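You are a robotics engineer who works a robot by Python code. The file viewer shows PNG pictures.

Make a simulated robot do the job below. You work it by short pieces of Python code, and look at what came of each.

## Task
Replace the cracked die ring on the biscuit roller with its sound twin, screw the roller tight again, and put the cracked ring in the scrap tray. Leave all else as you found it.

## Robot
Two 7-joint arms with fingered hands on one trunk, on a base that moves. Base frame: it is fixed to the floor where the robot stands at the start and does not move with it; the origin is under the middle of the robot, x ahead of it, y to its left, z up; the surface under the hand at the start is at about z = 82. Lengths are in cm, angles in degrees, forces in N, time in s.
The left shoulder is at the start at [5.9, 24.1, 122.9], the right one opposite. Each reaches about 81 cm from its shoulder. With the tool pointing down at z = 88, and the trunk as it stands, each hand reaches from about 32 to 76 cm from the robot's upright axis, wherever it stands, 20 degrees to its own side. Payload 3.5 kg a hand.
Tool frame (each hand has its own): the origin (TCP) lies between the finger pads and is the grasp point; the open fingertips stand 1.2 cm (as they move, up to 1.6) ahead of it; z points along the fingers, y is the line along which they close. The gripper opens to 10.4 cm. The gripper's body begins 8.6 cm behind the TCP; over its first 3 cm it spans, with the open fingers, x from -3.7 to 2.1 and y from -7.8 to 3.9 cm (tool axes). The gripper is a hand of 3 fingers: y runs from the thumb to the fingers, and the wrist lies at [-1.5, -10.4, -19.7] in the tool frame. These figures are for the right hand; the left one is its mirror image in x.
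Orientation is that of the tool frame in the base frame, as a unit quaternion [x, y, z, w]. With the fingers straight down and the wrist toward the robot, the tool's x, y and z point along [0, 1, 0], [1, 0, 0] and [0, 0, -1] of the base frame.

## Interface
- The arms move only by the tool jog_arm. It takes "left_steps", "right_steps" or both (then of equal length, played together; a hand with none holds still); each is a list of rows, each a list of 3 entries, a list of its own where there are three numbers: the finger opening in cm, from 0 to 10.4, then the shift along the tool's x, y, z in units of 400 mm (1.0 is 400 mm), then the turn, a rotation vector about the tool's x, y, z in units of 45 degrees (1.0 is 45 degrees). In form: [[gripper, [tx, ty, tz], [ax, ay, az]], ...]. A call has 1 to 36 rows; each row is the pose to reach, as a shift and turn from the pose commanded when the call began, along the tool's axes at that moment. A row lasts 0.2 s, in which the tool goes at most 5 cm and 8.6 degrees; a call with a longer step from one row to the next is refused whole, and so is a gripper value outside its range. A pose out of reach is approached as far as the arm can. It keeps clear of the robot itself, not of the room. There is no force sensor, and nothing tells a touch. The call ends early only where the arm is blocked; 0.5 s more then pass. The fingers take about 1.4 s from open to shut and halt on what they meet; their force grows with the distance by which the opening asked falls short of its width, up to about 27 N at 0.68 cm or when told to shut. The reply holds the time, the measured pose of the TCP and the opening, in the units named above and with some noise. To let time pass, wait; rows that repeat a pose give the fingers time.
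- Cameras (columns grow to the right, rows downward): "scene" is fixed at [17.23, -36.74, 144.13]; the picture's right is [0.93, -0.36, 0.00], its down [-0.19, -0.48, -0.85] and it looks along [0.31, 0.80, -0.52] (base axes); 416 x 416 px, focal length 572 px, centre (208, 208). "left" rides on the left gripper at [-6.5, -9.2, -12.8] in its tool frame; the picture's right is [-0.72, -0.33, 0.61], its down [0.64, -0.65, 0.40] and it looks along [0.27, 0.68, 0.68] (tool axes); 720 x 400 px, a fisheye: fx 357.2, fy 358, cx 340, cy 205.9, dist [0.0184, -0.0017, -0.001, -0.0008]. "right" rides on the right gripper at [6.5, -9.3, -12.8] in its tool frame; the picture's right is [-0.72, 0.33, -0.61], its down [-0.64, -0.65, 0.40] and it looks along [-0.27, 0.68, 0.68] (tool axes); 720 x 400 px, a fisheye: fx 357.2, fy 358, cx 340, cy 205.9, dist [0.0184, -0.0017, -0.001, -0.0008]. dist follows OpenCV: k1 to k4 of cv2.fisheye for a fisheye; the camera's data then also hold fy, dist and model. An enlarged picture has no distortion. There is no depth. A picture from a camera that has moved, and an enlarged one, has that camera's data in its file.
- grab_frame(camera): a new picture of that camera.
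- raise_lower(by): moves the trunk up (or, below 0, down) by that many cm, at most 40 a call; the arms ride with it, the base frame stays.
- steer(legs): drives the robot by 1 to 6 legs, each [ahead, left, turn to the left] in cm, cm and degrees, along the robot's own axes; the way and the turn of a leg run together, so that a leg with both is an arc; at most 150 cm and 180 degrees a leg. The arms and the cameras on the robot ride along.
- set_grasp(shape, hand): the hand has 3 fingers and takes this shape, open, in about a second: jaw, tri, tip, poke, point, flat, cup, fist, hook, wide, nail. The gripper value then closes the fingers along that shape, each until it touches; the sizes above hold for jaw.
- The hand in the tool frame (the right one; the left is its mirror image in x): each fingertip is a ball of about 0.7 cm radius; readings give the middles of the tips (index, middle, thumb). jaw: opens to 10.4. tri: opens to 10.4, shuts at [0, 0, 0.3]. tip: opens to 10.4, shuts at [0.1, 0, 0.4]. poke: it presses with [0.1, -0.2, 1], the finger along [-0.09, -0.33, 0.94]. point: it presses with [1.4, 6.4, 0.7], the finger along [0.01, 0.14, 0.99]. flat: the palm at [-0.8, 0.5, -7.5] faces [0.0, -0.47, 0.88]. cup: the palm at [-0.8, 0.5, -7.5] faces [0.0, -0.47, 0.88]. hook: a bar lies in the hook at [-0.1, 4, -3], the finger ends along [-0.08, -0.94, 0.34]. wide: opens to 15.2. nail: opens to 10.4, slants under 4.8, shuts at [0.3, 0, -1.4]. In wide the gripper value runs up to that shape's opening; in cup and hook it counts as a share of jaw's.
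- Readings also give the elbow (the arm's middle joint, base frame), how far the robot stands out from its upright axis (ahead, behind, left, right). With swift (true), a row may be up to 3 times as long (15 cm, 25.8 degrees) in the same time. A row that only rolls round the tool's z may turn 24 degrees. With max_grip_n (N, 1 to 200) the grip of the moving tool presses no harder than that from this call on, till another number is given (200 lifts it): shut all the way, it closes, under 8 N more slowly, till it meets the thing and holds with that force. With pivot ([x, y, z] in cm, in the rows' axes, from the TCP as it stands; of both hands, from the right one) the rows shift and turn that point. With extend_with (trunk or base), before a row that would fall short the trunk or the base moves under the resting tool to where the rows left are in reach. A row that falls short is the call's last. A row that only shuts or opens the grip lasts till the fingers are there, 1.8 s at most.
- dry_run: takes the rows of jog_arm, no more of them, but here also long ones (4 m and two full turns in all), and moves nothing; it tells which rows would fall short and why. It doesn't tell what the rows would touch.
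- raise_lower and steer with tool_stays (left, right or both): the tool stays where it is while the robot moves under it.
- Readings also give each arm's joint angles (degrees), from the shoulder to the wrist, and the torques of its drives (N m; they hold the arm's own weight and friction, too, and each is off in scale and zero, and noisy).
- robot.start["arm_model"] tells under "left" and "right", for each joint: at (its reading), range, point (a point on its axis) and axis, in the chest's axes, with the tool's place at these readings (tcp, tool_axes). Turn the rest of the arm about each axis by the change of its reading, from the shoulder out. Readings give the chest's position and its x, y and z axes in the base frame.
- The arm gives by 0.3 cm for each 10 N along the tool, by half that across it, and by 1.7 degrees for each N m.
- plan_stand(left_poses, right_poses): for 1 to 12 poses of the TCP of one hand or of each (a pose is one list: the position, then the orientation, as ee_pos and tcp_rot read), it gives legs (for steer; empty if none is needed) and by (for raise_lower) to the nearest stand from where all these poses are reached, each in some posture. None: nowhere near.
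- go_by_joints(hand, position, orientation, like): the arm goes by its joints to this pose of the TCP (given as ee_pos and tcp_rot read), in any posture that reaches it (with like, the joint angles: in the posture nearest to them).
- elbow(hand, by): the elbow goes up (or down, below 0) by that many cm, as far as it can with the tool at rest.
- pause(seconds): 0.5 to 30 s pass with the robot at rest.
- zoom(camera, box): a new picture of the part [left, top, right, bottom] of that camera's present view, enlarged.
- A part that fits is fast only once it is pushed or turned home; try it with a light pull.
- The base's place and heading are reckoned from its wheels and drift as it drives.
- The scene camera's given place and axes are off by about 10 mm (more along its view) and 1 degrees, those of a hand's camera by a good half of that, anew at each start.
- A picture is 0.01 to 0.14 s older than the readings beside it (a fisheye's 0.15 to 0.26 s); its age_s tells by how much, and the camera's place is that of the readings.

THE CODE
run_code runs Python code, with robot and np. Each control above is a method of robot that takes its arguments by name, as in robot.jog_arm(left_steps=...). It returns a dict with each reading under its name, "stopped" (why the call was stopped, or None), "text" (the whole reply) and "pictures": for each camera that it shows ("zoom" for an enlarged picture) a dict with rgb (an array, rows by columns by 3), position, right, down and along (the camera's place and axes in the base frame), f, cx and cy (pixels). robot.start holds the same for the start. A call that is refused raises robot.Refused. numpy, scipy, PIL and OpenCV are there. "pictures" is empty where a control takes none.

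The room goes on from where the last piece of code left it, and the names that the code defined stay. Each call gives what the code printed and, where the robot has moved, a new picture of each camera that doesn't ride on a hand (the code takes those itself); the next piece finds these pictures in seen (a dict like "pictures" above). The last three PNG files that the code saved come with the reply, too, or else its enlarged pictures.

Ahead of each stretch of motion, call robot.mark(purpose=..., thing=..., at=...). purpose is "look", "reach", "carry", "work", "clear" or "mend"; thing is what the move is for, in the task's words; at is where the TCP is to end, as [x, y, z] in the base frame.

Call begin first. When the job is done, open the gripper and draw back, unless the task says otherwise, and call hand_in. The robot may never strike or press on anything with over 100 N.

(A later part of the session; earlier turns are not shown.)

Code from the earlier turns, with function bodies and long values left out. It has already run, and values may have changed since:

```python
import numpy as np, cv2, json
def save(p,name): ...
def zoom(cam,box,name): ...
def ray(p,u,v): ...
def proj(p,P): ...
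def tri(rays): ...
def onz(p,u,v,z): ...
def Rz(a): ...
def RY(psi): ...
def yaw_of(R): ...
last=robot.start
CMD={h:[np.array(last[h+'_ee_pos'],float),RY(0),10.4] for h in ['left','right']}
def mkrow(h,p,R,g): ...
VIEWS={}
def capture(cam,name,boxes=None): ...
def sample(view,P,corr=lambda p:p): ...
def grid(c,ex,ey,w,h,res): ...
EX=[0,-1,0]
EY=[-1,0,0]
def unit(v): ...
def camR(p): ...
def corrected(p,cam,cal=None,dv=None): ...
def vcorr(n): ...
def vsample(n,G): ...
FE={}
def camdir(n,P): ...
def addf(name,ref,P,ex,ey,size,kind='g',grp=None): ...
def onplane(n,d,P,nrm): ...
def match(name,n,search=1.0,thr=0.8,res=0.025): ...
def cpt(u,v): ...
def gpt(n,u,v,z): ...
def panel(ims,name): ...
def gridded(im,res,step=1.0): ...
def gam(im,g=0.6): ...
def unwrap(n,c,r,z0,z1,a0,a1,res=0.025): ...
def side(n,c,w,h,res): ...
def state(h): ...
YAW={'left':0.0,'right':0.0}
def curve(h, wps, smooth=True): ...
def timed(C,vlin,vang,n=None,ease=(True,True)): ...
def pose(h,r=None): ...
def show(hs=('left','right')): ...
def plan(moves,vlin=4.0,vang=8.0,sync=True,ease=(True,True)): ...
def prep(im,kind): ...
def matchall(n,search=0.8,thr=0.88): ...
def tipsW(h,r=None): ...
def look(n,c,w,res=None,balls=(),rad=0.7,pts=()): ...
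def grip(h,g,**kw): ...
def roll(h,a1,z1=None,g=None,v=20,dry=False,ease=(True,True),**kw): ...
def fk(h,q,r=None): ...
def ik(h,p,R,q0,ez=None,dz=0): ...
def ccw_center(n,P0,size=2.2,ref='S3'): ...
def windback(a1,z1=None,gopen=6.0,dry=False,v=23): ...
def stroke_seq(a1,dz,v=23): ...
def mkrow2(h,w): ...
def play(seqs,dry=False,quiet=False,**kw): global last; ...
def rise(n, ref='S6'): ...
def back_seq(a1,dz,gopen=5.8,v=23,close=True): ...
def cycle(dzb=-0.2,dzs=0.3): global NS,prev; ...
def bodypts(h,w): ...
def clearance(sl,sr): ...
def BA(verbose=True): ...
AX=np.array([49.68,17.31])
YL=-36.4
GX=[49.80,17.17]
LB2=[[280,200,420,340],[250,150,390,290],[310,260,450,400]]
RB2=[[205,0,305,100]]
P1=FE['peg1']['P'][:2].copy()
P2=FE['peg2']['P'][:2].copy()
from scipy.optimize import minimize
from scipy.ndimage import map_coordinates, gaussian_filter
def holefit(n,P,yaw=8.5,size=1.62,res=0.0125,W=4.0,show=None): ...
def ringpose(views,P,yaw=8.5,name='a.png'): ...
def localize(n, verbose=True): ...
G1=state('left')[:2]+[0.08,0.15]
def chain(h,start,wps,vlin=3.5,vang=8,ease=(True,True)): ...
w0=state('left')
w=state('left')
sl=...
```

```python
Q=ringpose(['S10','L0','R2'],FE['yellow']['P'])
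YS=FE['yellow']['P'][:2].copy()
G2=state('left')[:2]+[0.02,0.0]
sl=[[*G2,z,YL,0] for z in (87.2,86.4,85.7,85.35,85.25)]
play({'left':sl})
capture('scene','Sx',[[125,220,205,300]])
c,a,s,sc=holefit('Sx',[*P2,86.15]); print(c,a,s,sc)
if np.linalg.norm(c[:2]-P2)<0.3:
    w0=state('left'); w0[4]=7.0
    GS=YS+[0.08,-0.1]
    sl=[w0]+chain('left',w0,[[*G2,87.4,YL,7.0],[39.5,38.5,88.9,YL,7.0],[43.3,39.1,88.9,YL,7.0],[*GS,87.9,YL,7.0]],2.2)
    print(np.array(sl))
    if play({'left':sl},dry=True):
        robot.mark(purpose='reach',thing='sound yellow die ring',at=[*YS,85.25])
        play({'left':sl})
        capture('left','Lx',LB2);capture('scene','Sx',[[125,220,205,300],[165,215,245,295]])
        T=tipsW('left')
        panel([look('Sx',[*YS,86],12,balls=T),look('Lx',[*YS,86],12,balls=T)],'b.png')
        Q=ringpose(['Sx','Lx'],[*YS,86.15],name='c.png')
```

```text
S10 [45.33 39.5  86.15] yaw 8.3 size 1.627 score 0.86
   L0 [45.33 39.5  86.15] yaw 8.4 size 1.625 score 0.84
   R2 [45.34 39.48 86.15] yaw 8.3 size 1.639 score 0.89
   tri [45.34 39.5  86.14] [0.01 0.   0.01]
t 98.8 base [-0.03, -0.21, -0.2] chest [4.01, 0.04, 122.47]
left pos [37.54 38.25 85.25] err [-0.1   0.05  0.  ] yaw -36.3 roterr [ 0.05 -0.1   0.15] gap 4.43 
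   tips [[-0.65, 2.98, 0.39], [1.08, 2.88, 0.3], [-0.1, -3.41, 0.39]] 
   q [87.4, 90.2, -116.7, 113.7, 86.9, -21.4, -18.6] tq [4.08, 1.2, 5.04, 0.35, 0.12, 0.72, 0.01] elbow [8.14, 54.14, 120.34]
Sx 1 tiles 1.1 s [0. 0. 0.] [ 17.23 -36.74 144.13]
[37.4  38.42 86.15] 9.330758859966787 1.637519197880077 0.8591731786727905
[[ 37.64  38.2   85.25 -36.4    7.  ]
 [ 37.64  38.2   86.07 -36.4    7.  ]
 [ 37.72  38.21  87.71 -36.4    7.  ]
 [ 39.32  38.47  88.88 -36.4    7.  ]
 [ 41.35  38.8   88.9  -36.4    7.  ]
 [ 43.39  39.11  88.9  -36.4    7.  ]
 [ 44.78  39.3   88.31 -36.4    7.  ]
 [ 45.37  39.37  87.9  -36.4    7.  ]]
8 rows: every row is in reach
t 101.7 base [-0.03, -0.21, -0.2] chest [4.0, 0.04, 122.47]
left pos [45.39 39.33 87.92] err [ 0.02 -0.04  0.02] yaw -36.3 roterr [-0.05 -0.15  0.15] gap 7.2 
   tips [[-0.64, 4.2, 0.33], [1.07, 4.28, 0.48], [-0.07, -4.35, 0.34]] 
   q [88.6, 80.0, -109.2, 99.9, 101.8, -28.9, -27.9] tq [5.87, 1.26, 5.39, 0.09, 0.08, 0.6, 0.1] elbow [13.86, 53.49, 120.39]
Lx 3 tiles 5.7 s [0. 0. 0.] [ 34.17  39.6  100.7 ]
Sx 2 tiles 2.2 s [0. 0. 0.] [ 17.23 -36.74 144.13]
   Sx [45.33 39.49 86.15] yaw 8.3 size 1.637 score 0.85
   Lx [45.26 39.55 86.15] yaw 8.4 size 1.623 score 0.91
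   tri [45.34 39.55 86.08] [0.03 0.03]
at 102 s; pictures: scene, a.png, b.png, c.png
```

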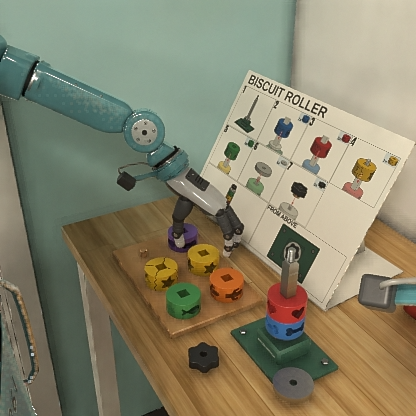

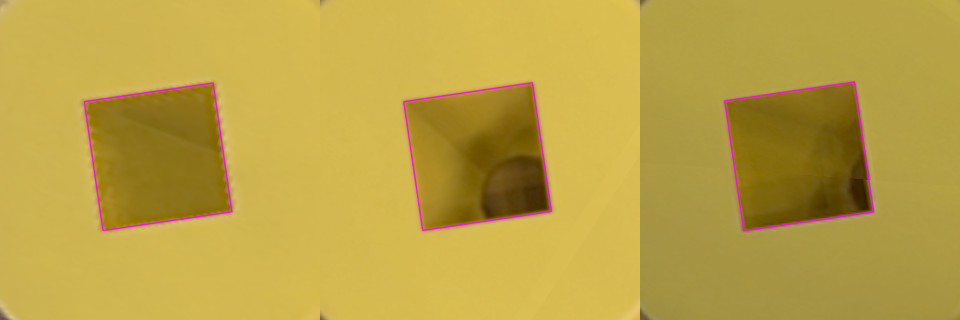

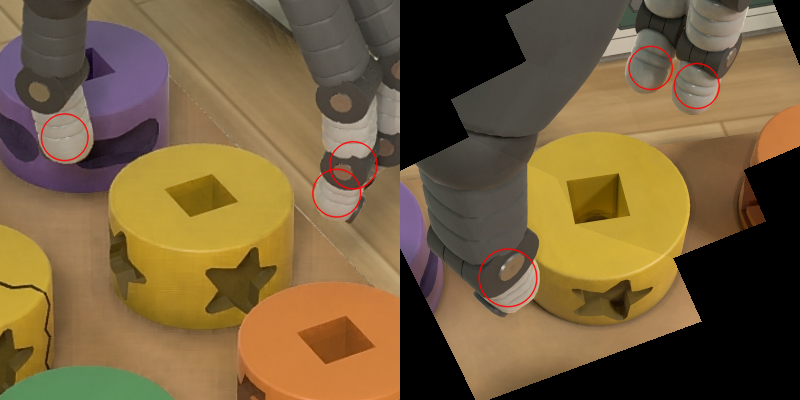

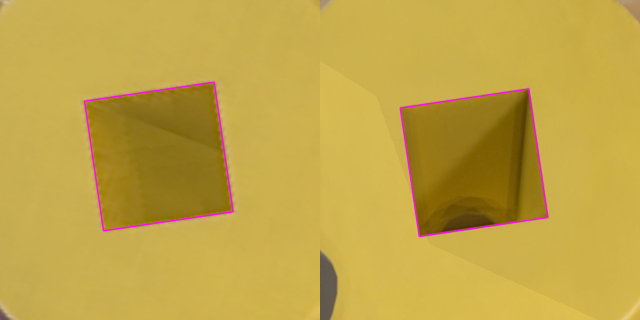

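```python
GS=np.array([45.36,39.42])
sl=[[*GS,z,YL,7.0] for z in (87.0,85.8,85.25)]+[[*GS,85.25,YL,0]]
play({'left':sl},max_grip_n=20)
if 4.3<last['left_finger_gap']<5.4:
    s1=[[*GS,z,YL,0] for z in (85.7,86.8,88.5)]
    sl=s1+chain('left',s1[-1],[[45.6,38.3,92.5,YL,0],[47.0,30,101.5,YL,0],[49.0,21,104.6,YL,0],[49.76,17.25,103.4,YL,0]],3.3,ease=(False,True))
    print(np.array(sl))
    if play({'left':sl},dry=True):
        robot.mark(purpose='carry',thing='sound yellow die ring (onto the shaft)',at=[49.7,17.2,95.0])
        play({'left':sl})
        SB3=[[250,190,330,270],[250,250,330,330]]
        capture('left','Lx');capture('scene','Sx',SB3);capture('right','Rx',[[200,0,340,140],[140,0,280,140],[170,80,310,220],[300,0,440,140]])
        localize('Lx');localize('Rx')
        Q=ringpose(['Sx','Lx'],[*AX,104.3]); print(AX)
        panel([side('Sx',[*AX,101],8,8,0.02),side('Rx',[*AX,101],8,8,0.02),look('Lx',[*AX,102],10)],'b.png')
```

```text
t 104.2 base [-0.03, -0.21, -0.2] chest [4.01, 0.04, 122.47]
left pos [45.29 39.4  85.18] err [-0.07 -0.02 -0.07] yaw -36.3 roterr [ 0.05 -0.1   0.15] gap 5.17 
   tips [[-0.6, 3.01, 0.47], [1.11, 3.22, 0.44], [0.06, -3.73, 0.33]] 
   q [84.6, 77.9, -109.7, 97.3, 103.7, -24.6, -30.9] tq [6.3, 1.67, 5.25, -0.15, 0.1, 0.39, 0.02] elbow [14.46, 53.15, 119.71]
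[[ 45.36  39.42  85.7  -36.4    0.  ]
 [ 45.36  39.42  86.8  -36.4    0.  ]
 [ 45.36  39.42  88.5  -36.4    0.  ]
 [ 45.52  38.7   91.43 -36.4    0.  ]
 [ 45.76  37.45  94.17 -36.4    0.  ]
 [ 46.04  35.7   96.62 -36.4    0.  ]
 [ 46.37  33.64  98.8  -36.4    0.  ]
 [ 46.76  31.31 100.68 -36.4    0.  ]
 [ 47.26  28.73 102.19 -36.4    0.  ]
 [ 47.86  26.04 103.44 -36.4    0.  ]
 [ 48.51  23.23 104.33 -36.4    0.  ]
 [ 49.15  20.3  104.54 -36.4    0.  ]
 [ 49.57  18.19 103.86 -36.4    0.  ]
 [ 49.76  17.25 103.4  -36.4    0.  ]]
14 rows: every row is in reach
t 107.5 base [-0.03, -0.21, -0.2] chest [4.08, 0.01, 122.89]
left pos [ 49.77  17.22 103.46] err [ 0.01 -0.03  0.06] yaw -36.3 roterr [ 0.05 -0.1   0.15] gap 4.61 
   tips [[-0.62, 3.04, 0.42], [1.06, 3.01, 0.32], [0.02, -3.43, 0.3]] 
   q [106.5, 54.6, -101.2, 114.6, 76.6, -51.6, 29.9] tq [8.93, -0.08, 6.52, -0.54, -0.18, 0.75, 0.05] elbow [25.26, 47.09, 125.29]
Lx 15 tiles 19.3 s [0. 0. 0.] [ 38.57  17.57 116.34]
Sx 2 tiles 1.8 s [0. 0. 0.] [ 17.23 -36.74 144.13]
Rx 4 tiles 6.9 s [0. 0. 0.] [ 36.33 -15.65 121.57]
Lx 17 features
Lx 15 features [-0.04  0.02 -0.01  0.07  0.03  0.03] median 0.016
Rx 12 features
Rx 11 features [-0.05 -0.03 -0.02  0.   -0.05  0.04] median 0.007
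   Sx [ 49.75  17.45 104.3 ] yaw 7.1 size 1.645 score 0.86
   Lx [ 49.71  17.53 104.3 ] yaw 7.1 size 1.643 score 0.95
   tri [ 49.79  17.53 104.23] [0.01 0.01]
[49.68 17.31]
at 107 s; pictures: scene, a.png, b.png
```

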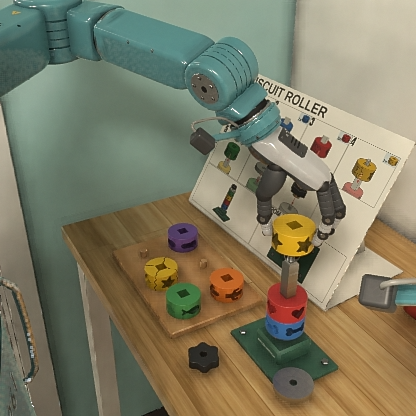

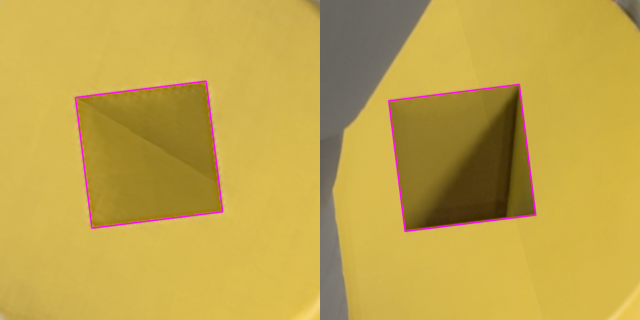

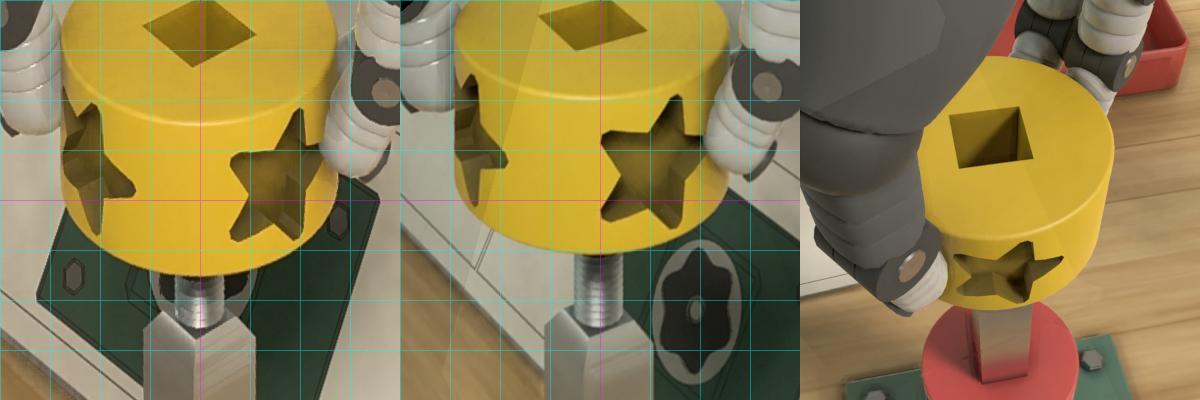

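```python
GI=state('left')[:2]+[-0.11,-0.22]; YI=YL+1.2
sl=[[*GI,z,YI,0] for z in (103.1,102.3,101.5,101.15)]
play({'left':sl})
def measure(ztop,tag=''):
    capture('left','Lx');capture('scene','Sx',SB3)
    localize('Lx')
    Q=ringpose(['Sx','Lx'],[*AX,ztop]); print('   off axis',Q[:2]-AX); return Q
Q=measure(102.0)
capture('right','Rx',RB2)
panel([side('Sx',[*AX,99],8,8,0.02),side('Rx',[*AX,99],8,8,0.02),look('Lx',[*AX,101],10)],'b.png')
```

```text
t 108.5 base [-0.03, -0.21, -0.2] chest [4.1, 0.01, 122.89]
left pos [ 49.5   17.11 101.14] err [-0.15  0.08 -0.01] yaw -35.2 roterr [ 0.    0.   -0.03] gap 4.61 
   tips [[-0.62, 3.04, 0.42], [1.06, 3.01, 0.32], [0.02, -3.43, 0.3]] 
   q [103.6, 54.4, -102.1, 115.4, 71.5, -50.0, 33.5] tq [9.16, 0.06, 6.35, -0.48, -0.18, 0.7, 0.11] elbow [25.71, 46.86, 124.55]
Lx 15 tiles 26.2 s [0. 0. 0.] [ 38.47  17.14 114.  ]
Sx 2 tiles 3.7 s [0. 0. 0.] [ 17.23 -36.74 144.13]
Lx 18 features
Lx 17 features [-0.06 -0.    0.03 -0.04 -0.07 -0.25] median 0.02
   Sx [ 49.51  17.29 102.  ] yaw 8.1 size 1.643 score 0.88
   Lx [ 49.76  17.28 102.  ] yaw 8.1 size 1.682 score 0.95
   tri [ 49.57  17.28 102.08] [0.09 0.09]
   off axis [-0.11 -0.03]
Rx 1 tiles 3.5 s [0. 0. 0.] [ 36.34 -15.65 121.57]
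at 109 s; pictures: scene, a.png, b.png
```

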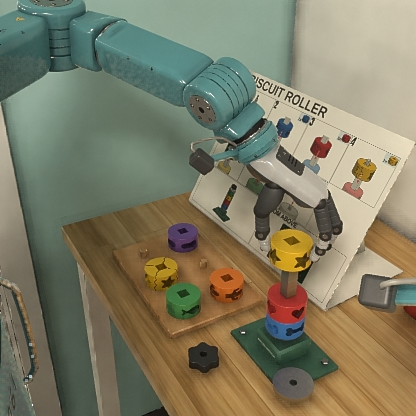

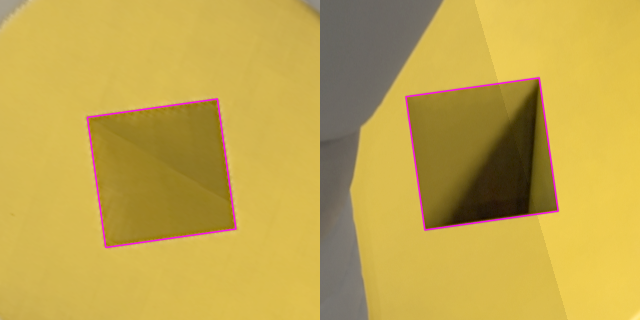

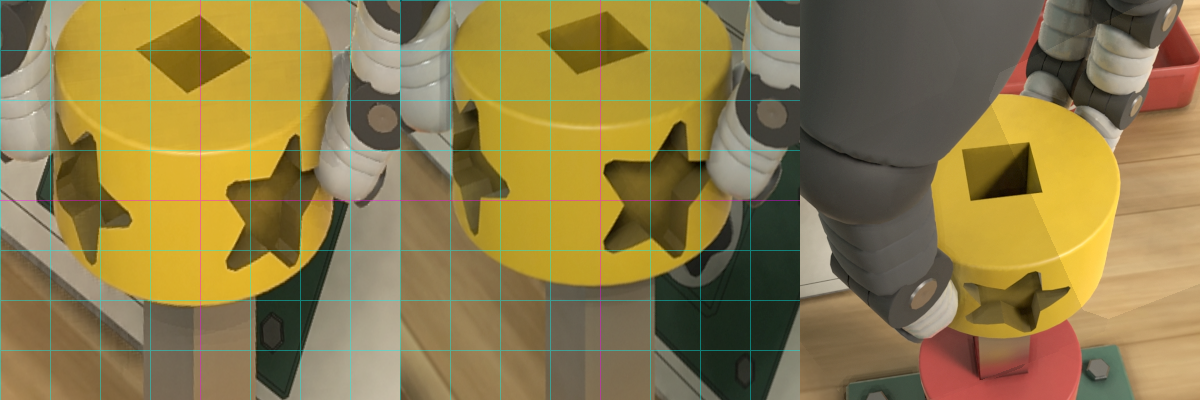

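```python
GI=state('left')[:2]+[0.13,0.0]
sl=[[*GI,z,YI+0.1,0] for z in (101.0,100.6,100.2,99.85)]
play({'left':sl})
capture('scene','Sx',SB3);capture('left','Lx',LB2)
Q=ringpose(['Sx','Lx'],[*AX,100.68])
```

```text
t 109.6 base [-0.03, -0.21, -0.2] chest [4.09, 0.01, 122.89]
left pos [49.7  17.13 99.82] err [-0.08  0.1  -0.03] yaw -35.1 roterr [ 0.    0.   -0.03] gap 4.58 
   tips [[-0.62, 3.04, 0.42], [1.06, 3.01, 0.32], [0.02, -3.43, 0.3]] 
   q [101.9, 54.1, -102.5, 114.7, 69.8, -48.8, 33.8] tq [9.24, -0.24, 6.29, -0.71, -0.3, 0.7, 0.06] elbow [26.01, 46.75, 123.92]
Sx 2 tiles 2.4 s [0. 0. 0.] [ 17.23 -36.74 144.13]
Lx 3 tiles 5.6 s [0. 0. 0.] [ 38.54  17.29 112.69]
   Sx [ 49.78  17.46 100.68] yaw 8.5 size 1.638 score 0.86
   Lx [ 49.83  17.44 100.68] yaw 8.0 size 1.686 score 0.96
   tri [ 49.78  17.44 100.71] [0.02 0.02]
at 110 s; pictures: scene, a.png
```

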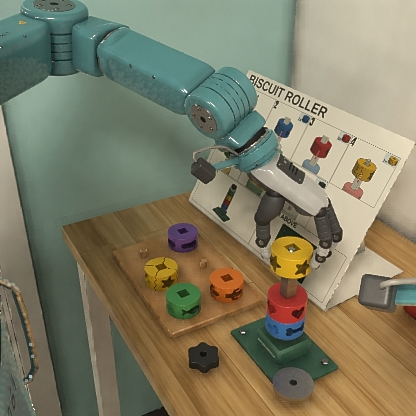

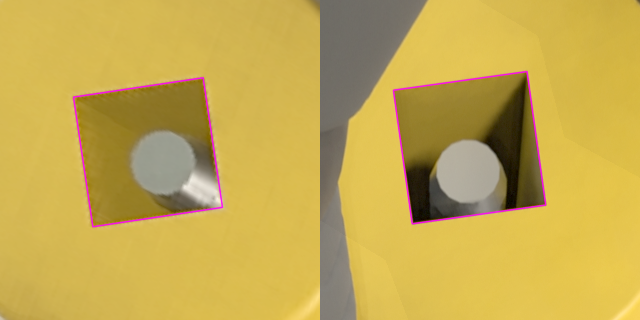

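```python
GI2=state('left')[:2]+[0.0,-0.04]
sl=[[*GI2,z,YI+0.1,0] for z in (99.3,98.2,97.0,95.9,95.25,94.92)]
play({'left':sl})
capture('scene','Sx',SB3)
panel([gridded(gam(unwrap(n,[*AX,0],2.77,86,102,189,289),0.8),0.025) for n in ['S0','Sx']]+[side('Sx',[*AX,94],10,16,0.025)],'a.png')
```

```text
t 111.1 base [-0.03, -0.21, -0.2] chest [4.16, 0.12, 122.34]
left pos [49.73 17.11 95.03] err [-0.05  0.12  0.11] yaw -35.2 roterr [ 0.    0.   -0.13] gap 4.57 
   tips [[-0.62, 3.04, 0.42], [1.06, 3.01, 0.32], [0.02, -3.43, 0.3]] 
   q [98.1, 52.9, -106.4, 113.5, 62.4, -43.8, 37.6] tq [9.11, 0.27, 5.95, 0.08, -0.11, 0.48, 0.07] elbow [26.77, 46.36, 121.69]
Sx 2 tiles 1.7 s [0. 0. 0.] [ 17.23 -36.74 144.13]
at 111 s; pictures: scene, a.png
```

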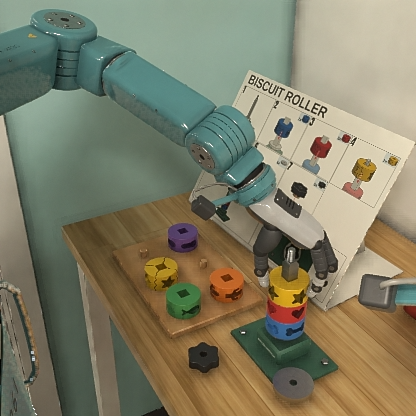

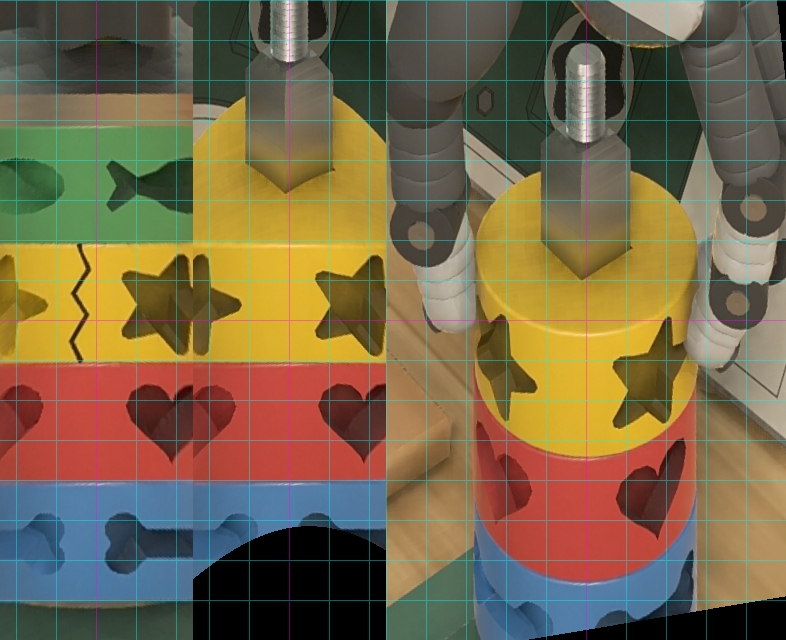

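```python
c,a,s,sc=holefit('S13',[*P1,86.15])
capture('scene','Sx',[[150,250,230,330]]); c,a,s,sc=holefit('Sx',[*P1,86.15]); print(c,a,sc)
w0=state('left'); w0[4]=7.2
GP=c[:2]+[0.08,-0.06]
sl=[w0]+chain('left',w0,[[*w0[:2],99.5,YL,7.2],[48.9,18.2,103.2,YL,7.2],[44.3,23.3,103,YL,7.2],[40.3,28.5,96,YL,7.2],[*GP,89.5,YL,7.2],[*GP,85.25,YL,7.2]],3.3)
print(np.array(sl))
if play({'left':sl},dry=True):
    robot.mark(purpose='reach',thing='green die ring',at=[*P1,85.25])
    play({'left':sl})
    capture('left','Lx',LB2);capture('scene','Sx',[[150,250,230,330]])
    Q=ringpose(['Sx','Lx'],[*P1,86.15])
    T=tipsW('left')
    panel([look('Sx',[*P1,86],11,balls=T),look('Lx',[*P1,86],11,balls=T)],'b.png')
```

```text
Sx 1 tiles 1.2 s [0. 0. 0.] [ 17.23 -36.74 144.13]
[38.58 30.38 86.15] 9.093068650473672 0.8853118419647217
[[ 49.78  16.99  94.92 -35.1    7.2 ]
 [ 49.78  16.99  96.22 -35.63   7.2 ]
 [ 49.78  16.99  98.83 -36.36   7.2 ]
 [ 49.46  17.45 102.01 -36.4    7.2 ]
 [ 47.8   19.46 103.18 -36.4    7.2 ]
 [ 45.58  21.85 103.09 -36.4    7.2 ]
 [ 43.52  24.28 102.63 -36.4    7.2 ]
 [ 42.06  26.21 100.48 -36.4    7.2 ]
 [ 40.95  27.69  97.8  -36.4    7.2 ]
 [ 39.93  28.93  94.97 -36.4    7.2 ]
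 [ 39.    29.96  92.03 -36.4    7.2 ]
 [ 38.66  30.32  88.83 -36.4    7.2 ]
 [ 38.66  30.32  86.39 -36.4    7.2 ]
 [ 38.66  30.32  85.25 -36.4    7.2 ]]
14 rows: every row is in reach
t 115.4 base [-0.03, -0.21, -0.2] chest [3.96, -0.07, 122.74]
left pos [38.55 30.23 85.07] err [-0.11 -0.09 -0.18] yaw -36.3 roterr [ 0.15 -0.05  0.15] gap 7.37 
   tips [[-0.63, 4.35, 0.42], [1.06, 4.36, 0.39], [0.01, -4.44, 0.32]] 
   q [81.8, 80.6, -112.7, 121.3, 50.1, -24.9, 23.9] tq [4.85, 1.44, 4.79, 0.76, -0.06, 0.68, 0.07] elbow [13.09, 53.4, 119.79]
Lx 3 tiles 6.9 s [0. 0. 0.] [27.34 30.47 97.94]
Sx 1 tiles 1.2 s [0. 0. 0.] [ 17.23 -36.74 144.13]
   Sx [38.58 30.38 86.15] yaw 9.1 size 1.639 score 0.87
   Lx [38.46 30.36 86.15] yaw 9.2 size 1.643 score 0.92
   tri [38.55 30.38 86.11] [0.04 0.04]
at 115 s; pictures: scene, a.png, b.png
```

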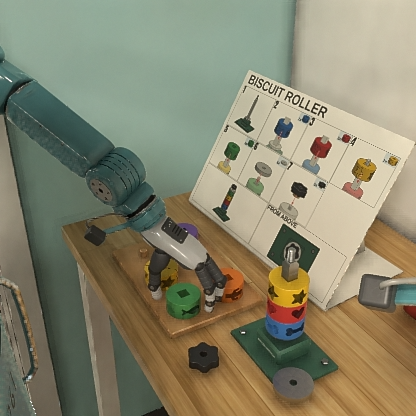

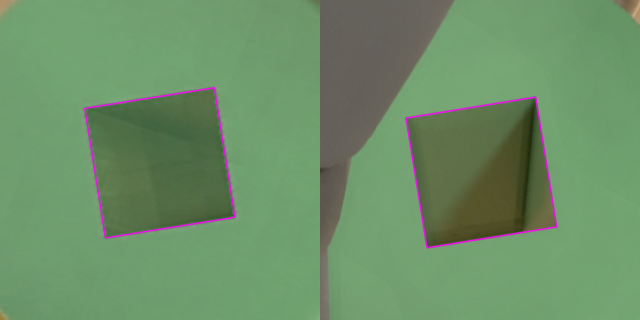

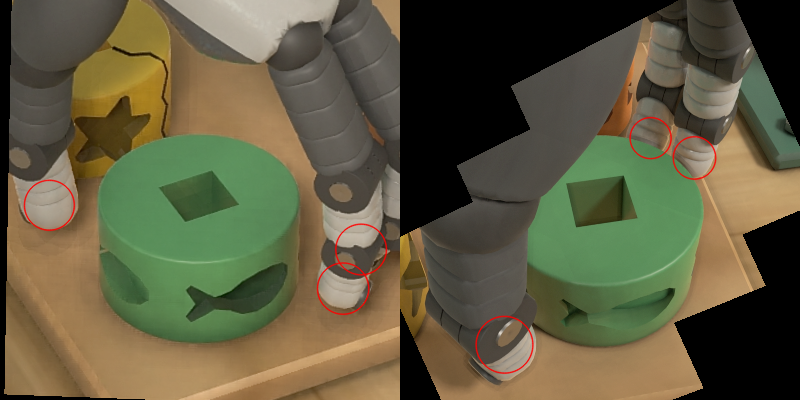

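```python
w=state('left'); w[4]=0
play({'left':[w]},max_grip_n=20)
if 4.3<last['left_finger_gap']<5.4:
    s1=[[*GP,z,YL,0] for z in (85.7,86.8,88.5)]
    sl=s1+chain('left',s1[-1],[[39.4,29.5,94,YL,0],[43.5,24.5,102.5,YL,0],[48.0,19.2,104.7,YL,0],[49.76,17.12,103.6,YL,0]],3.3,ease=(False,True))
    print(np.array(sl))
    if play({'left':sl},dry=True):
        robot.mark(purpose='carry',thing='green die ring (back onto the shaft)',at=[49.7,17.2,98.0])
        play({'left':sl})
        capture('left','Lx',LB2);capture('scene','Sx',SB3);capture('right','Rx',RB2)
        Q=ringpose(['Sx','Lx'],[*AX,104.6]); print(Q[:2]-AX)
        panel([side('Sx',[*AX,101],8,8,0.02),side('Rx',[*AX,101],8,8,0.02),look('Lx',[*AX,102],10)],'b.png')
```

```text
t 116.9 base [-0.03, -0.21, -0.2] chest [3.98, -0.08, 122.74]
left pos [38.57 30.21 85.08] err [-0.09 -0.11 -0.17] yaw -36.3 roterr [ 0.05 -0.1   0.15] gap 5.3 
   tips [[-0.58, 3.21, 0.5], [1.08, 3.31, 0.37], [0.01, -3.63, 0.3]] 
   q [81.8, 80.6, -112.6, 121.4, 50.0, -24.9, 24.0] tq [4.88, 1.64, 4.52, 0.69, -0.03, 0.44, 0.05] elbow [13.09, 53.4, 119.79]
[[ 38.66  30.32  85.7  -36.4    0.  ]
 [ 38.66  30.32  86.8  -36.4    0.  ]
 [ 38.66  30.32  88.5  -36.4    0.  ]
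 [ 38.94  30.02  91.42 -36.4    0.  ]
 [ 39.46  29.43  94.26 -36.4    0.  ]
 [ 40.25  28.48  96.93 -36.4    0.  ]
 [ 41.3   27.19  99.36 -36.4    0.  ]
 [ 42.59  25.6  101.49 -36.4    0.  ]
 [ 44.18  23.69 103.05 -36.4    0.  ]
 [ 45.95  21.6  104.15 -36.4    0.  ]
 [ 47.83  19.4  104.69 -36.4    0.  ]
 [ 49.19  17.8  104.13 -36.4    0.  ]
 [ 49.76  17.12 103.6  -36.4    0.  ]]
13 rows: every row is in reach
t 120.2 base [-0.04, -0.21, -0.2] chest [4.09, 0.02, 121.73]
left pos [ 49.6   16.94 103.6 ] err [-0.16 -0.18  0.  ] yaw -36.3 roterr [ 0.15 -0.05  0.15] gap 4.63 
   tips [[-0.68, 3.11, 0.37], [1.22, 3.12, 0.35], [0.07, -3.3, 0.34]] 
   q [111.0, 54.3, -104.1, 115.3, 78.4, -51.0, 30.5] tq [8.9, -0.34, 6.21, -0.64, -0.18, 0.75, 0.09] elbow [25.39, 46.86, 125.7]
Lx 3 tiles 9.3 s [0. 0. 0.] [ 38.47  17.39 116.35]
Sx 2 tiles 2.4 s [0. 0. 0.] [ 17.23 -36.74 144.13]
Rx 1 tiles 2.9 s [0. 0. 0.] [ 36.42 -15.49 121.66]
   Sx [ 49.73  17.3  104.6 ] yaw 7.6 size 1.622 score 0.88
   Lx [ 49.73  17.35 104.6 ] yaw 8.1 size 1.652 score 0.95
   tri [ 49.76  17.35 104.57] [0. 0.]
[0.08 0.04]
at 120 s; pictures: scene, a.png, b.png
```

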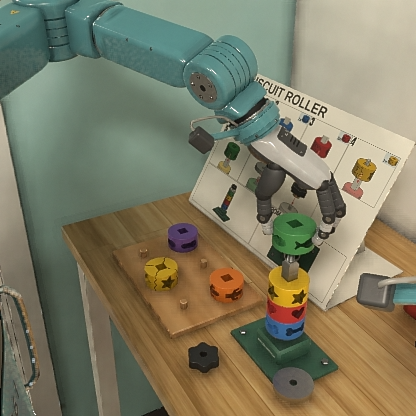

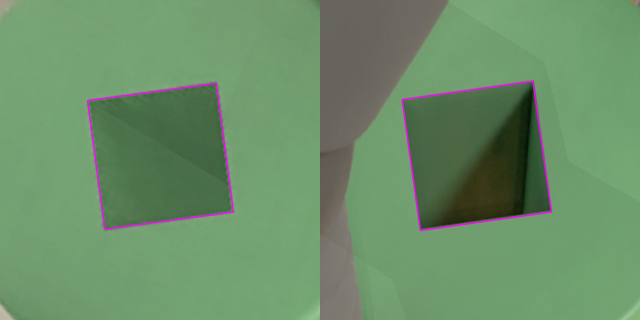

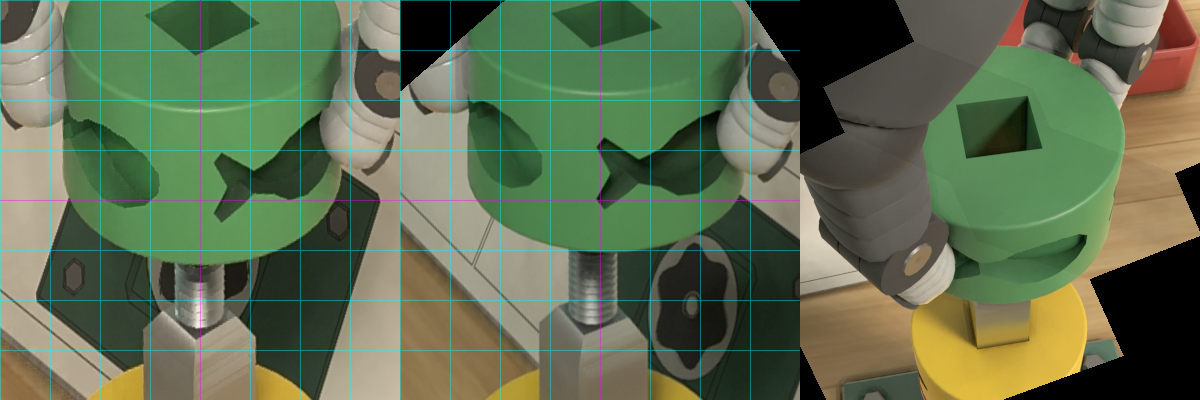

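```python
GI=state('left')[:2]+[-0.02,-0.04]; YI=YL+0.5
sl=[[*GI,z,YI,0] for z in (103.1,102.1,101.2,100.6,100.1,99.75)]
play({'left':sl})
capture('scene','Sx',SB3);capture('left','Lx',LB2)
Q=ringpose(['Sx','Lx'],[*AX,100.72])
if abs(Q[2]-100.72)<0.25 and abs(pose('left')[0][2]-99.75)<0.25:
    sl=[[*GI,z,YI,0] for z in (99.3,98.6,98.1,97.86)]
    play({'left':sl})
    capture('scene','Sx',SB3)
    panel([gridded(gam(unwrap(n,[*AX,0],2.77,88,102,189,289),0.8),0.025) for n in ['S0','Sx']]+[side('Sx',[*AX,96],10,14,0.025)],'b.png')
```

```text
t 121.6 base [-0.03, -0.21, -0.2] chest [4.33, 0.08, 122.0]
left pos [49.64 17.02 99.65] err [-0.1  -0.06 -0.1 ] yaw -35.7 roterr [0.15 0.21 0.16] gap 4.63 
   tips [[-0.6, 2.99, 0.34], [1.18, 2.97, 0.4], [0.07, -3.3, 0.34]] 
   q [105.9, 54.0, -105.7, 115.4, 71.5, -47.8, 33.9] tq [9.5, -0.02, 6.58, -0.91, -0.44, 0.84, 0.04] elbow [25.92, 46.6, 123.92]
Sx 2 tiles 2.5 s [0. 0. 0.] [ 17.23 -36.74 144.13]
Lx 3 tiles 5.8 s [0. 0. 0.] [ 38.43  17.33 112.52]
   Sx [ 49.63  17.13 100.72] yaw 8.0 size 1.604 score 0.8
   Lx [ 49.64  17.4  100.72] yaw 8.7 size 1.646 score 0.92
   tri [ 49.8   17.39 100.53] [0.02 0.02]
t 122.7 base [-0.03, -0.21, -0.2] chest [4.28, 0.07, 122.02]
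left pos [49.63 17.15 97.95] err [-0.11  0.07  0.09] yaw -35.8 roterr [-0.05 -0.15  0.06] gap 4.62 
   tips [[-0.6, 2.99, 0.34], [1.18, 2.97, 0.4], [0.07, -3.3, 0.34]] 
   q [103.5, 54.0, -106.2, 115.2, 68.2, -46.1, 35.1] tq [8.54, -0.23, 5.51, -0.88, -0.25, 0.36, -0.04] elbow [25.88, 46.81, 123.14]
Sx 2 tiles 1.4 s [0. 0. 0.] [ 17.23 -36.74 144.13]
at 123 s; pictures: scene, a.png, b.png
```

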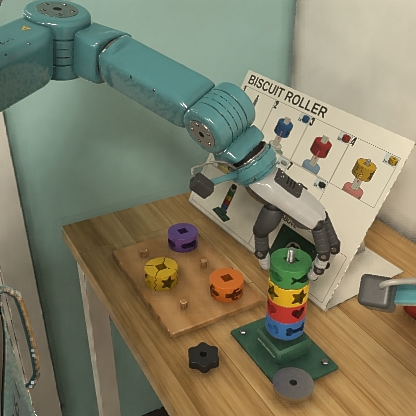

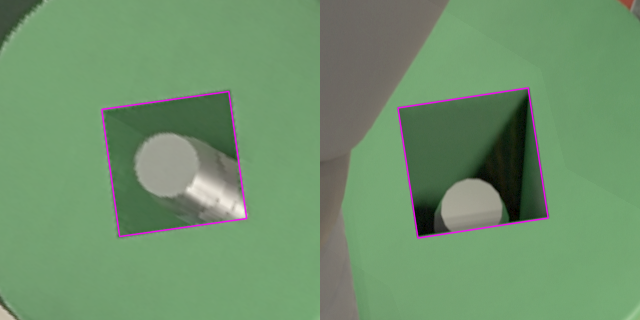

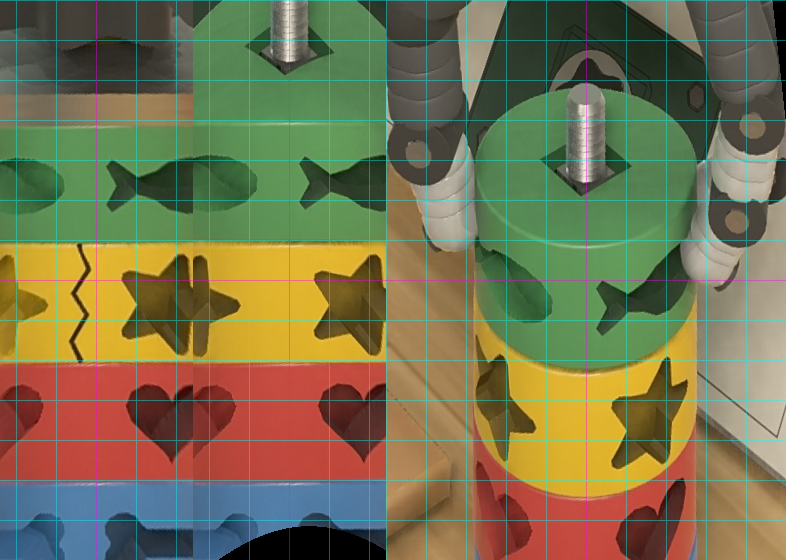

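```python
def circfit(n,P,r,nrm=None,res=0.0125,show=None,sign=0,srch=0.6,arcs=None):
    W=2*(r+srch+0.3); im=vsample(n,grid(P,EX,EY,W,W,res)); g=np.log(im.astype(np.float32)+8); N=g.shape[0]
    a=np.radians(np.arange(0,360,4.)) if arcs is None else np.radians(arcs)
    def score(x,gs,d):
        f=lambda e:np.stack([map_coordinates(gs[...,k],[(N-1)/2-(x[0]+(x[2]+e)*np.cos(a))/res,(N-1)/2-(x[1]+(x[2]+e)*np.sin(a))/res],order=1,mode='nearest') for k in range(3)],1)
        df=f(d)-f(-d); v=np.linalg.norm(df,axis=1) if sign==0 else sign*df.mean(1)
        return -np.tanh(v/0.25).mean()
    gs=gaussian_filter(g,(3,3,0))
    b=min((score([u,v,r],gs,0.06),u,v) for u in np.arange(-srch,srch+.01,.06) for v in np.arange(-srch,srch+.01,.06)); x=np.array([b[1],b[2],r])
    for sg,d in [(3,0.05),(1.5,0.025)]:
        gs=gaussian_filter(g,(sg,sg,0)); s=minimize(score,x,args=(gs,d),method='Nelder-Mead',options=dict(initial_simplex=np.vstack([x,x+np.diag([.02,.02,.02])]),xatol=1e-3,fatol=1e-5)); x=s.x
    if show is not None:
        im=gam(im).copy(); cv2.circle(im,(int(((N-1)/2-x[1]/res)*16),int(((N-1)/2-x[0]/res)*16)),int(x[2]/res*16),(255,0,255),1,cv2.LINE_AA,4); show.append(cv2.resize(im,(400,400)))
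    return np.array(P,float)+[x[0],x[1],0],x[2],-s.fun
def holepose(views,P,r=0.54,name='a.png',**kw):
    rays=[];ims=[]
    for n in views:
        c,rr,sc=circfit(n,P,r,show=ims,**kw); o=vcorr(n)(VIEWS[n]['full'])['position']; rays.append((o,unit(c-o))); print('  ',n,c,'r',round(rr,3),'score',round(sc,2))
    panel(ims,name)
    if len(rays)>1:
        Q,e=tri(rays); print('   tri',Q,e); return Q
    return c
localize('R11');localize('L10')
capture('scene','Sw',[[255,335,335,415]])
WP=holepose(['Sw','R11','L10'],[47.35,10.2,83.6])
holepose(['Sw','R11','L10'],WP,2.77,name='b.png',srch=0.2)
panel([look('R4',[*AX,99.5],8,0.0135),look('R5',[*AX,100.5],8,0.0135)],'c.png')
```

```text
R11 27 features
R11 27 features [-0.02 -0.06 -0.05  0.04 -0.08  0.05] median 0.011
L10 16 features
L10 15 features [-0.17 -0.33 -0.38  0.04  0.07  0.1 ] median 0.033
Sw 1 tiles 2.0 s [0. 0. 0.] [ 17.23 -36.74 144.13]
   Sw [47.56 10.14 83.6 ] r 0.538 score 0.97
   R11 [47.56 10.15 83.6 ] r 0.537 score 0.95
   L10 [47.57 10.19 83.6 ] r 0.531 score 1.0
   tri [47.58 10.18 83.56] [0. 0. 0.]
   Sw [47.58 10.18 83.56] r 2.785 score 0.82
   R11 [47.58 10.19 83.56] r 2.782 score 0.78
   L10 [47.58 10.18 83.56] r 2.794 score 0.83
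   tri [47.58 10.18 83.56] [0.   0.01 0.  ]
at 123 s; pictures: a.png, b.png, c.png
```

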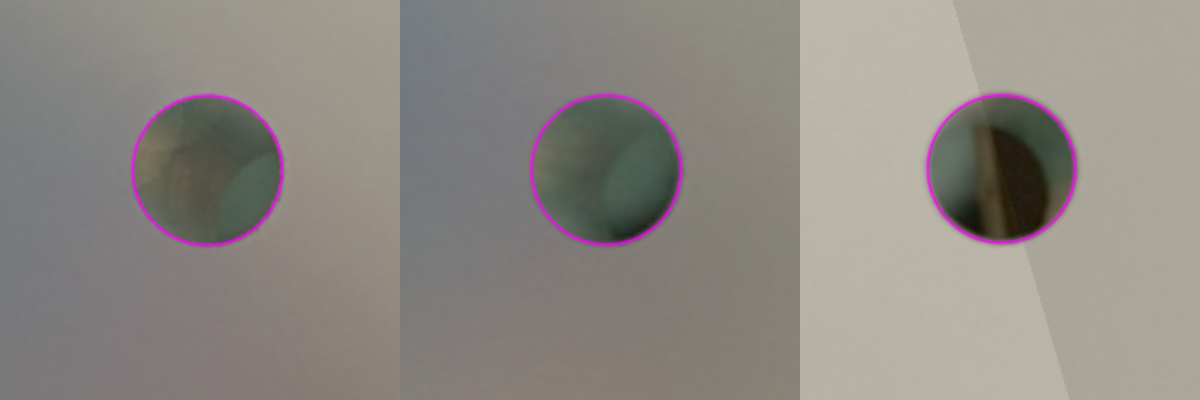

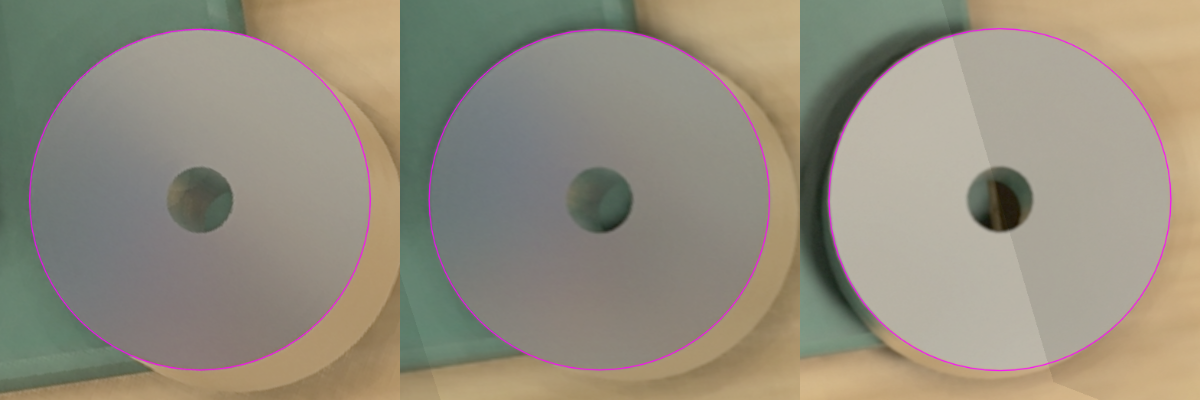

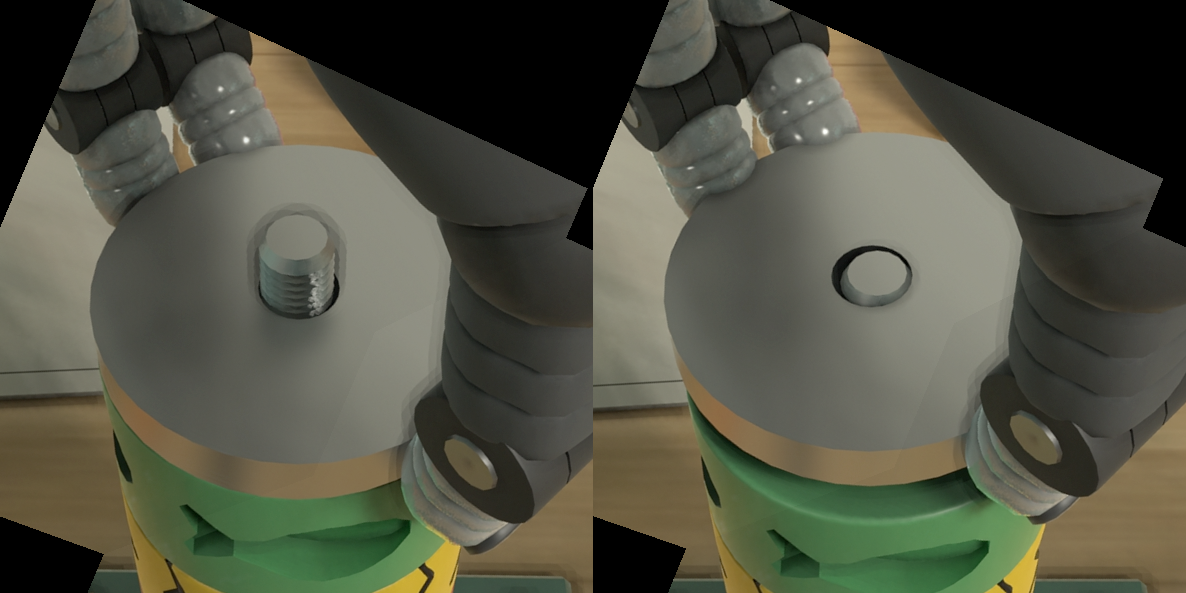

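```python
a=VIEWS['R4']['tiles'][0]['rgb'];b=VIEWS['R5']['tiles'][0]['rgb']
ga=cv2.cvtColor(gam(a),cv2.COLOR_RGB2GRAY);gb=cv2.cvtColor(gam(b),cv2.COLOR_RGB2GRAY)
a2=VIEWS['R4']['tiles'][1]['rgb'];b2=VIEWS['R5']['tiles'][1]['rgb']
ga2=cv2.cvtColor(gam(a2),cv2.COLOR_RGB2GRAY);gb2=cv2.cvtColor(gam(b2),cv2.COLOR_RGB2GRAY)
panel([np.stack([ga,gb,gb],2),np.stack([ga2,gb2,gb2],2)],'a.png')
capture('scene','Sx',[[260,240,290,285],[300,240,330,285]]);capture('right','Rx',[[225,20,255,70],[265,40,300,80],[205,0,305,100]])
T=tipsW('left')
def sideat(n,c,w,h,res,ex):
    return gridded(gam(vsample(n,grid(c,ex,[0,0,-1],w,h,res)),0.8),res)
capture('scene','Sx',SB3)
p,R=pose('left')
panel([sideat('Sx',p+R[:,1]*0,12,7,0.01,R[:,1])],'b.png')
```

```text
Sx 2 tiles 2.5 s [0. 0. 0.] [ 17.23 -36.74 144.13]
Rx 3 tiles 7.7 s [0. 0. 0.] [ 36.44 -15.49 121.63]
Sx 2 tiles 0.9 s [0. 0. 0.] [ 17.23 -36.74 144.13]
at 123 s; pictures: a.png, b.png
```

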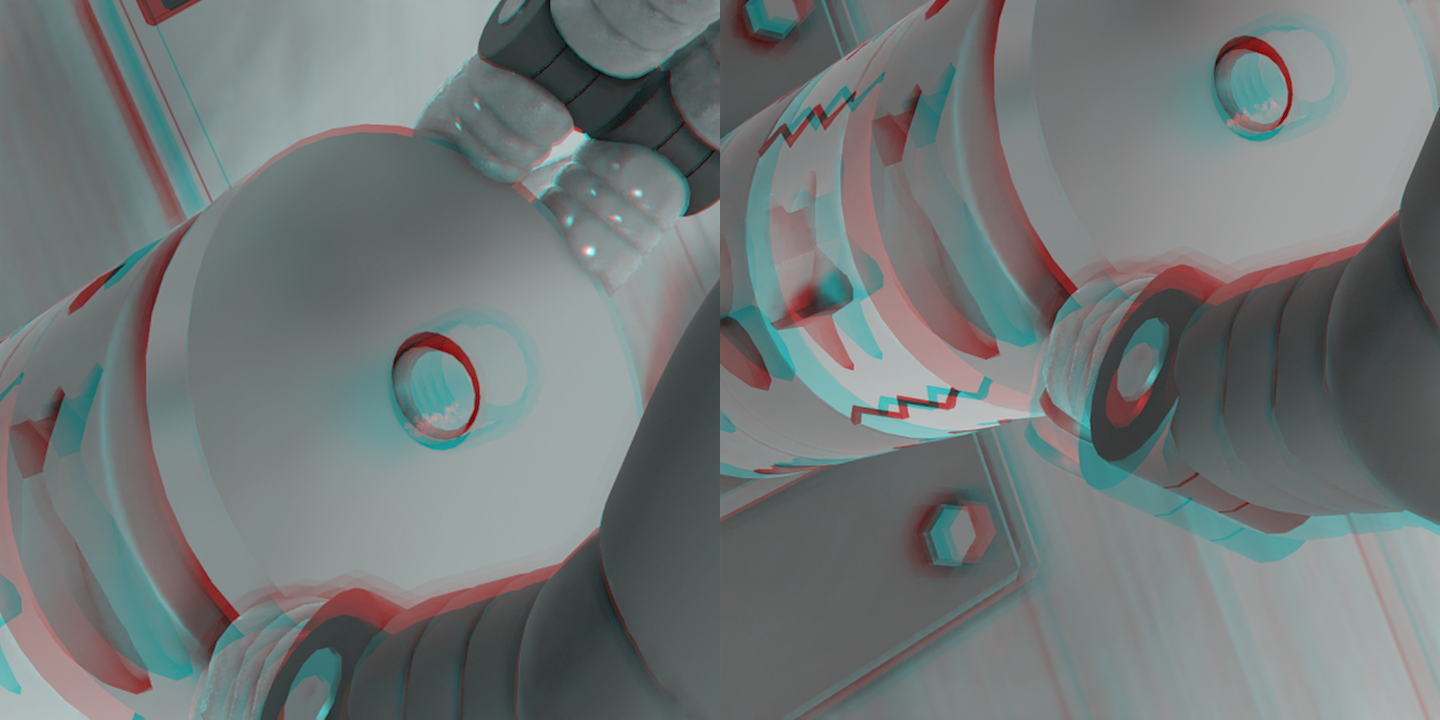

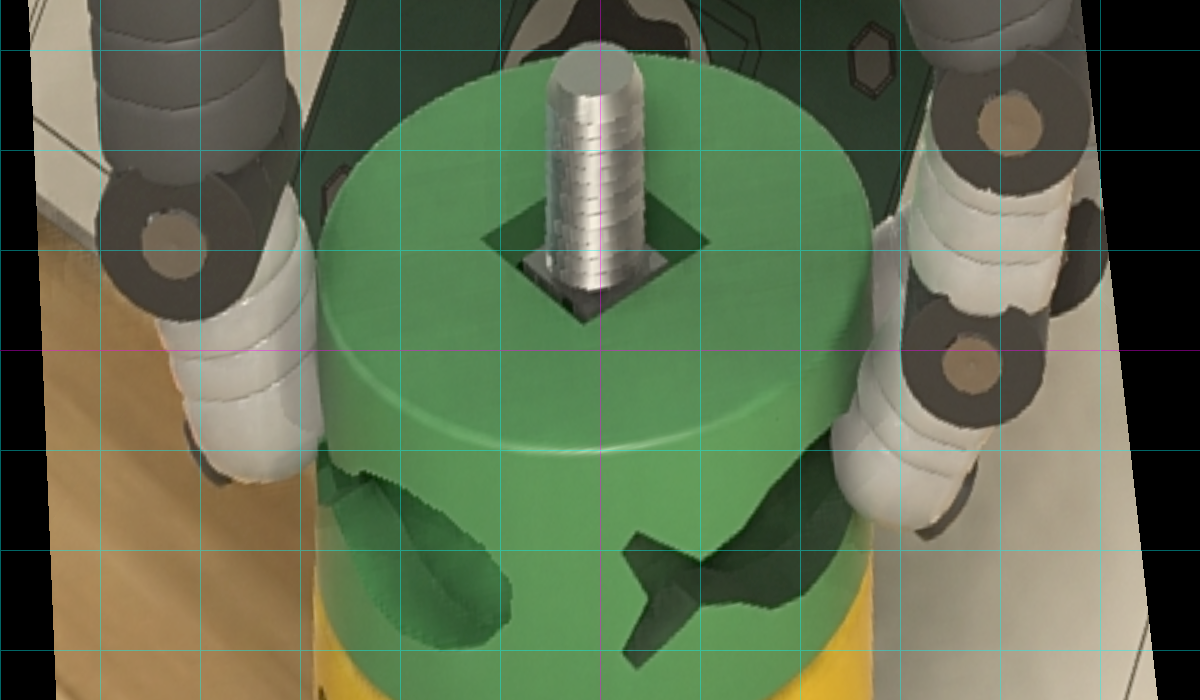

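```python
C=[47.58,10.18]
panel([gridded(gam(vsample(n,grid([*C,z],EX,EY,12,12,0.02))),0.02) for n,z in [('R1',81.98),('L1',82.6)]],'a.png')
panel([gridded(gam(vsample(n,grid([*C,z],EX,EY,12,12,0.02))),0.02) for n,z in [('S1',81.98),('R0',82.6)]],'b.png')
```

```text
at 123 s; pictures: a.png, b.png
```

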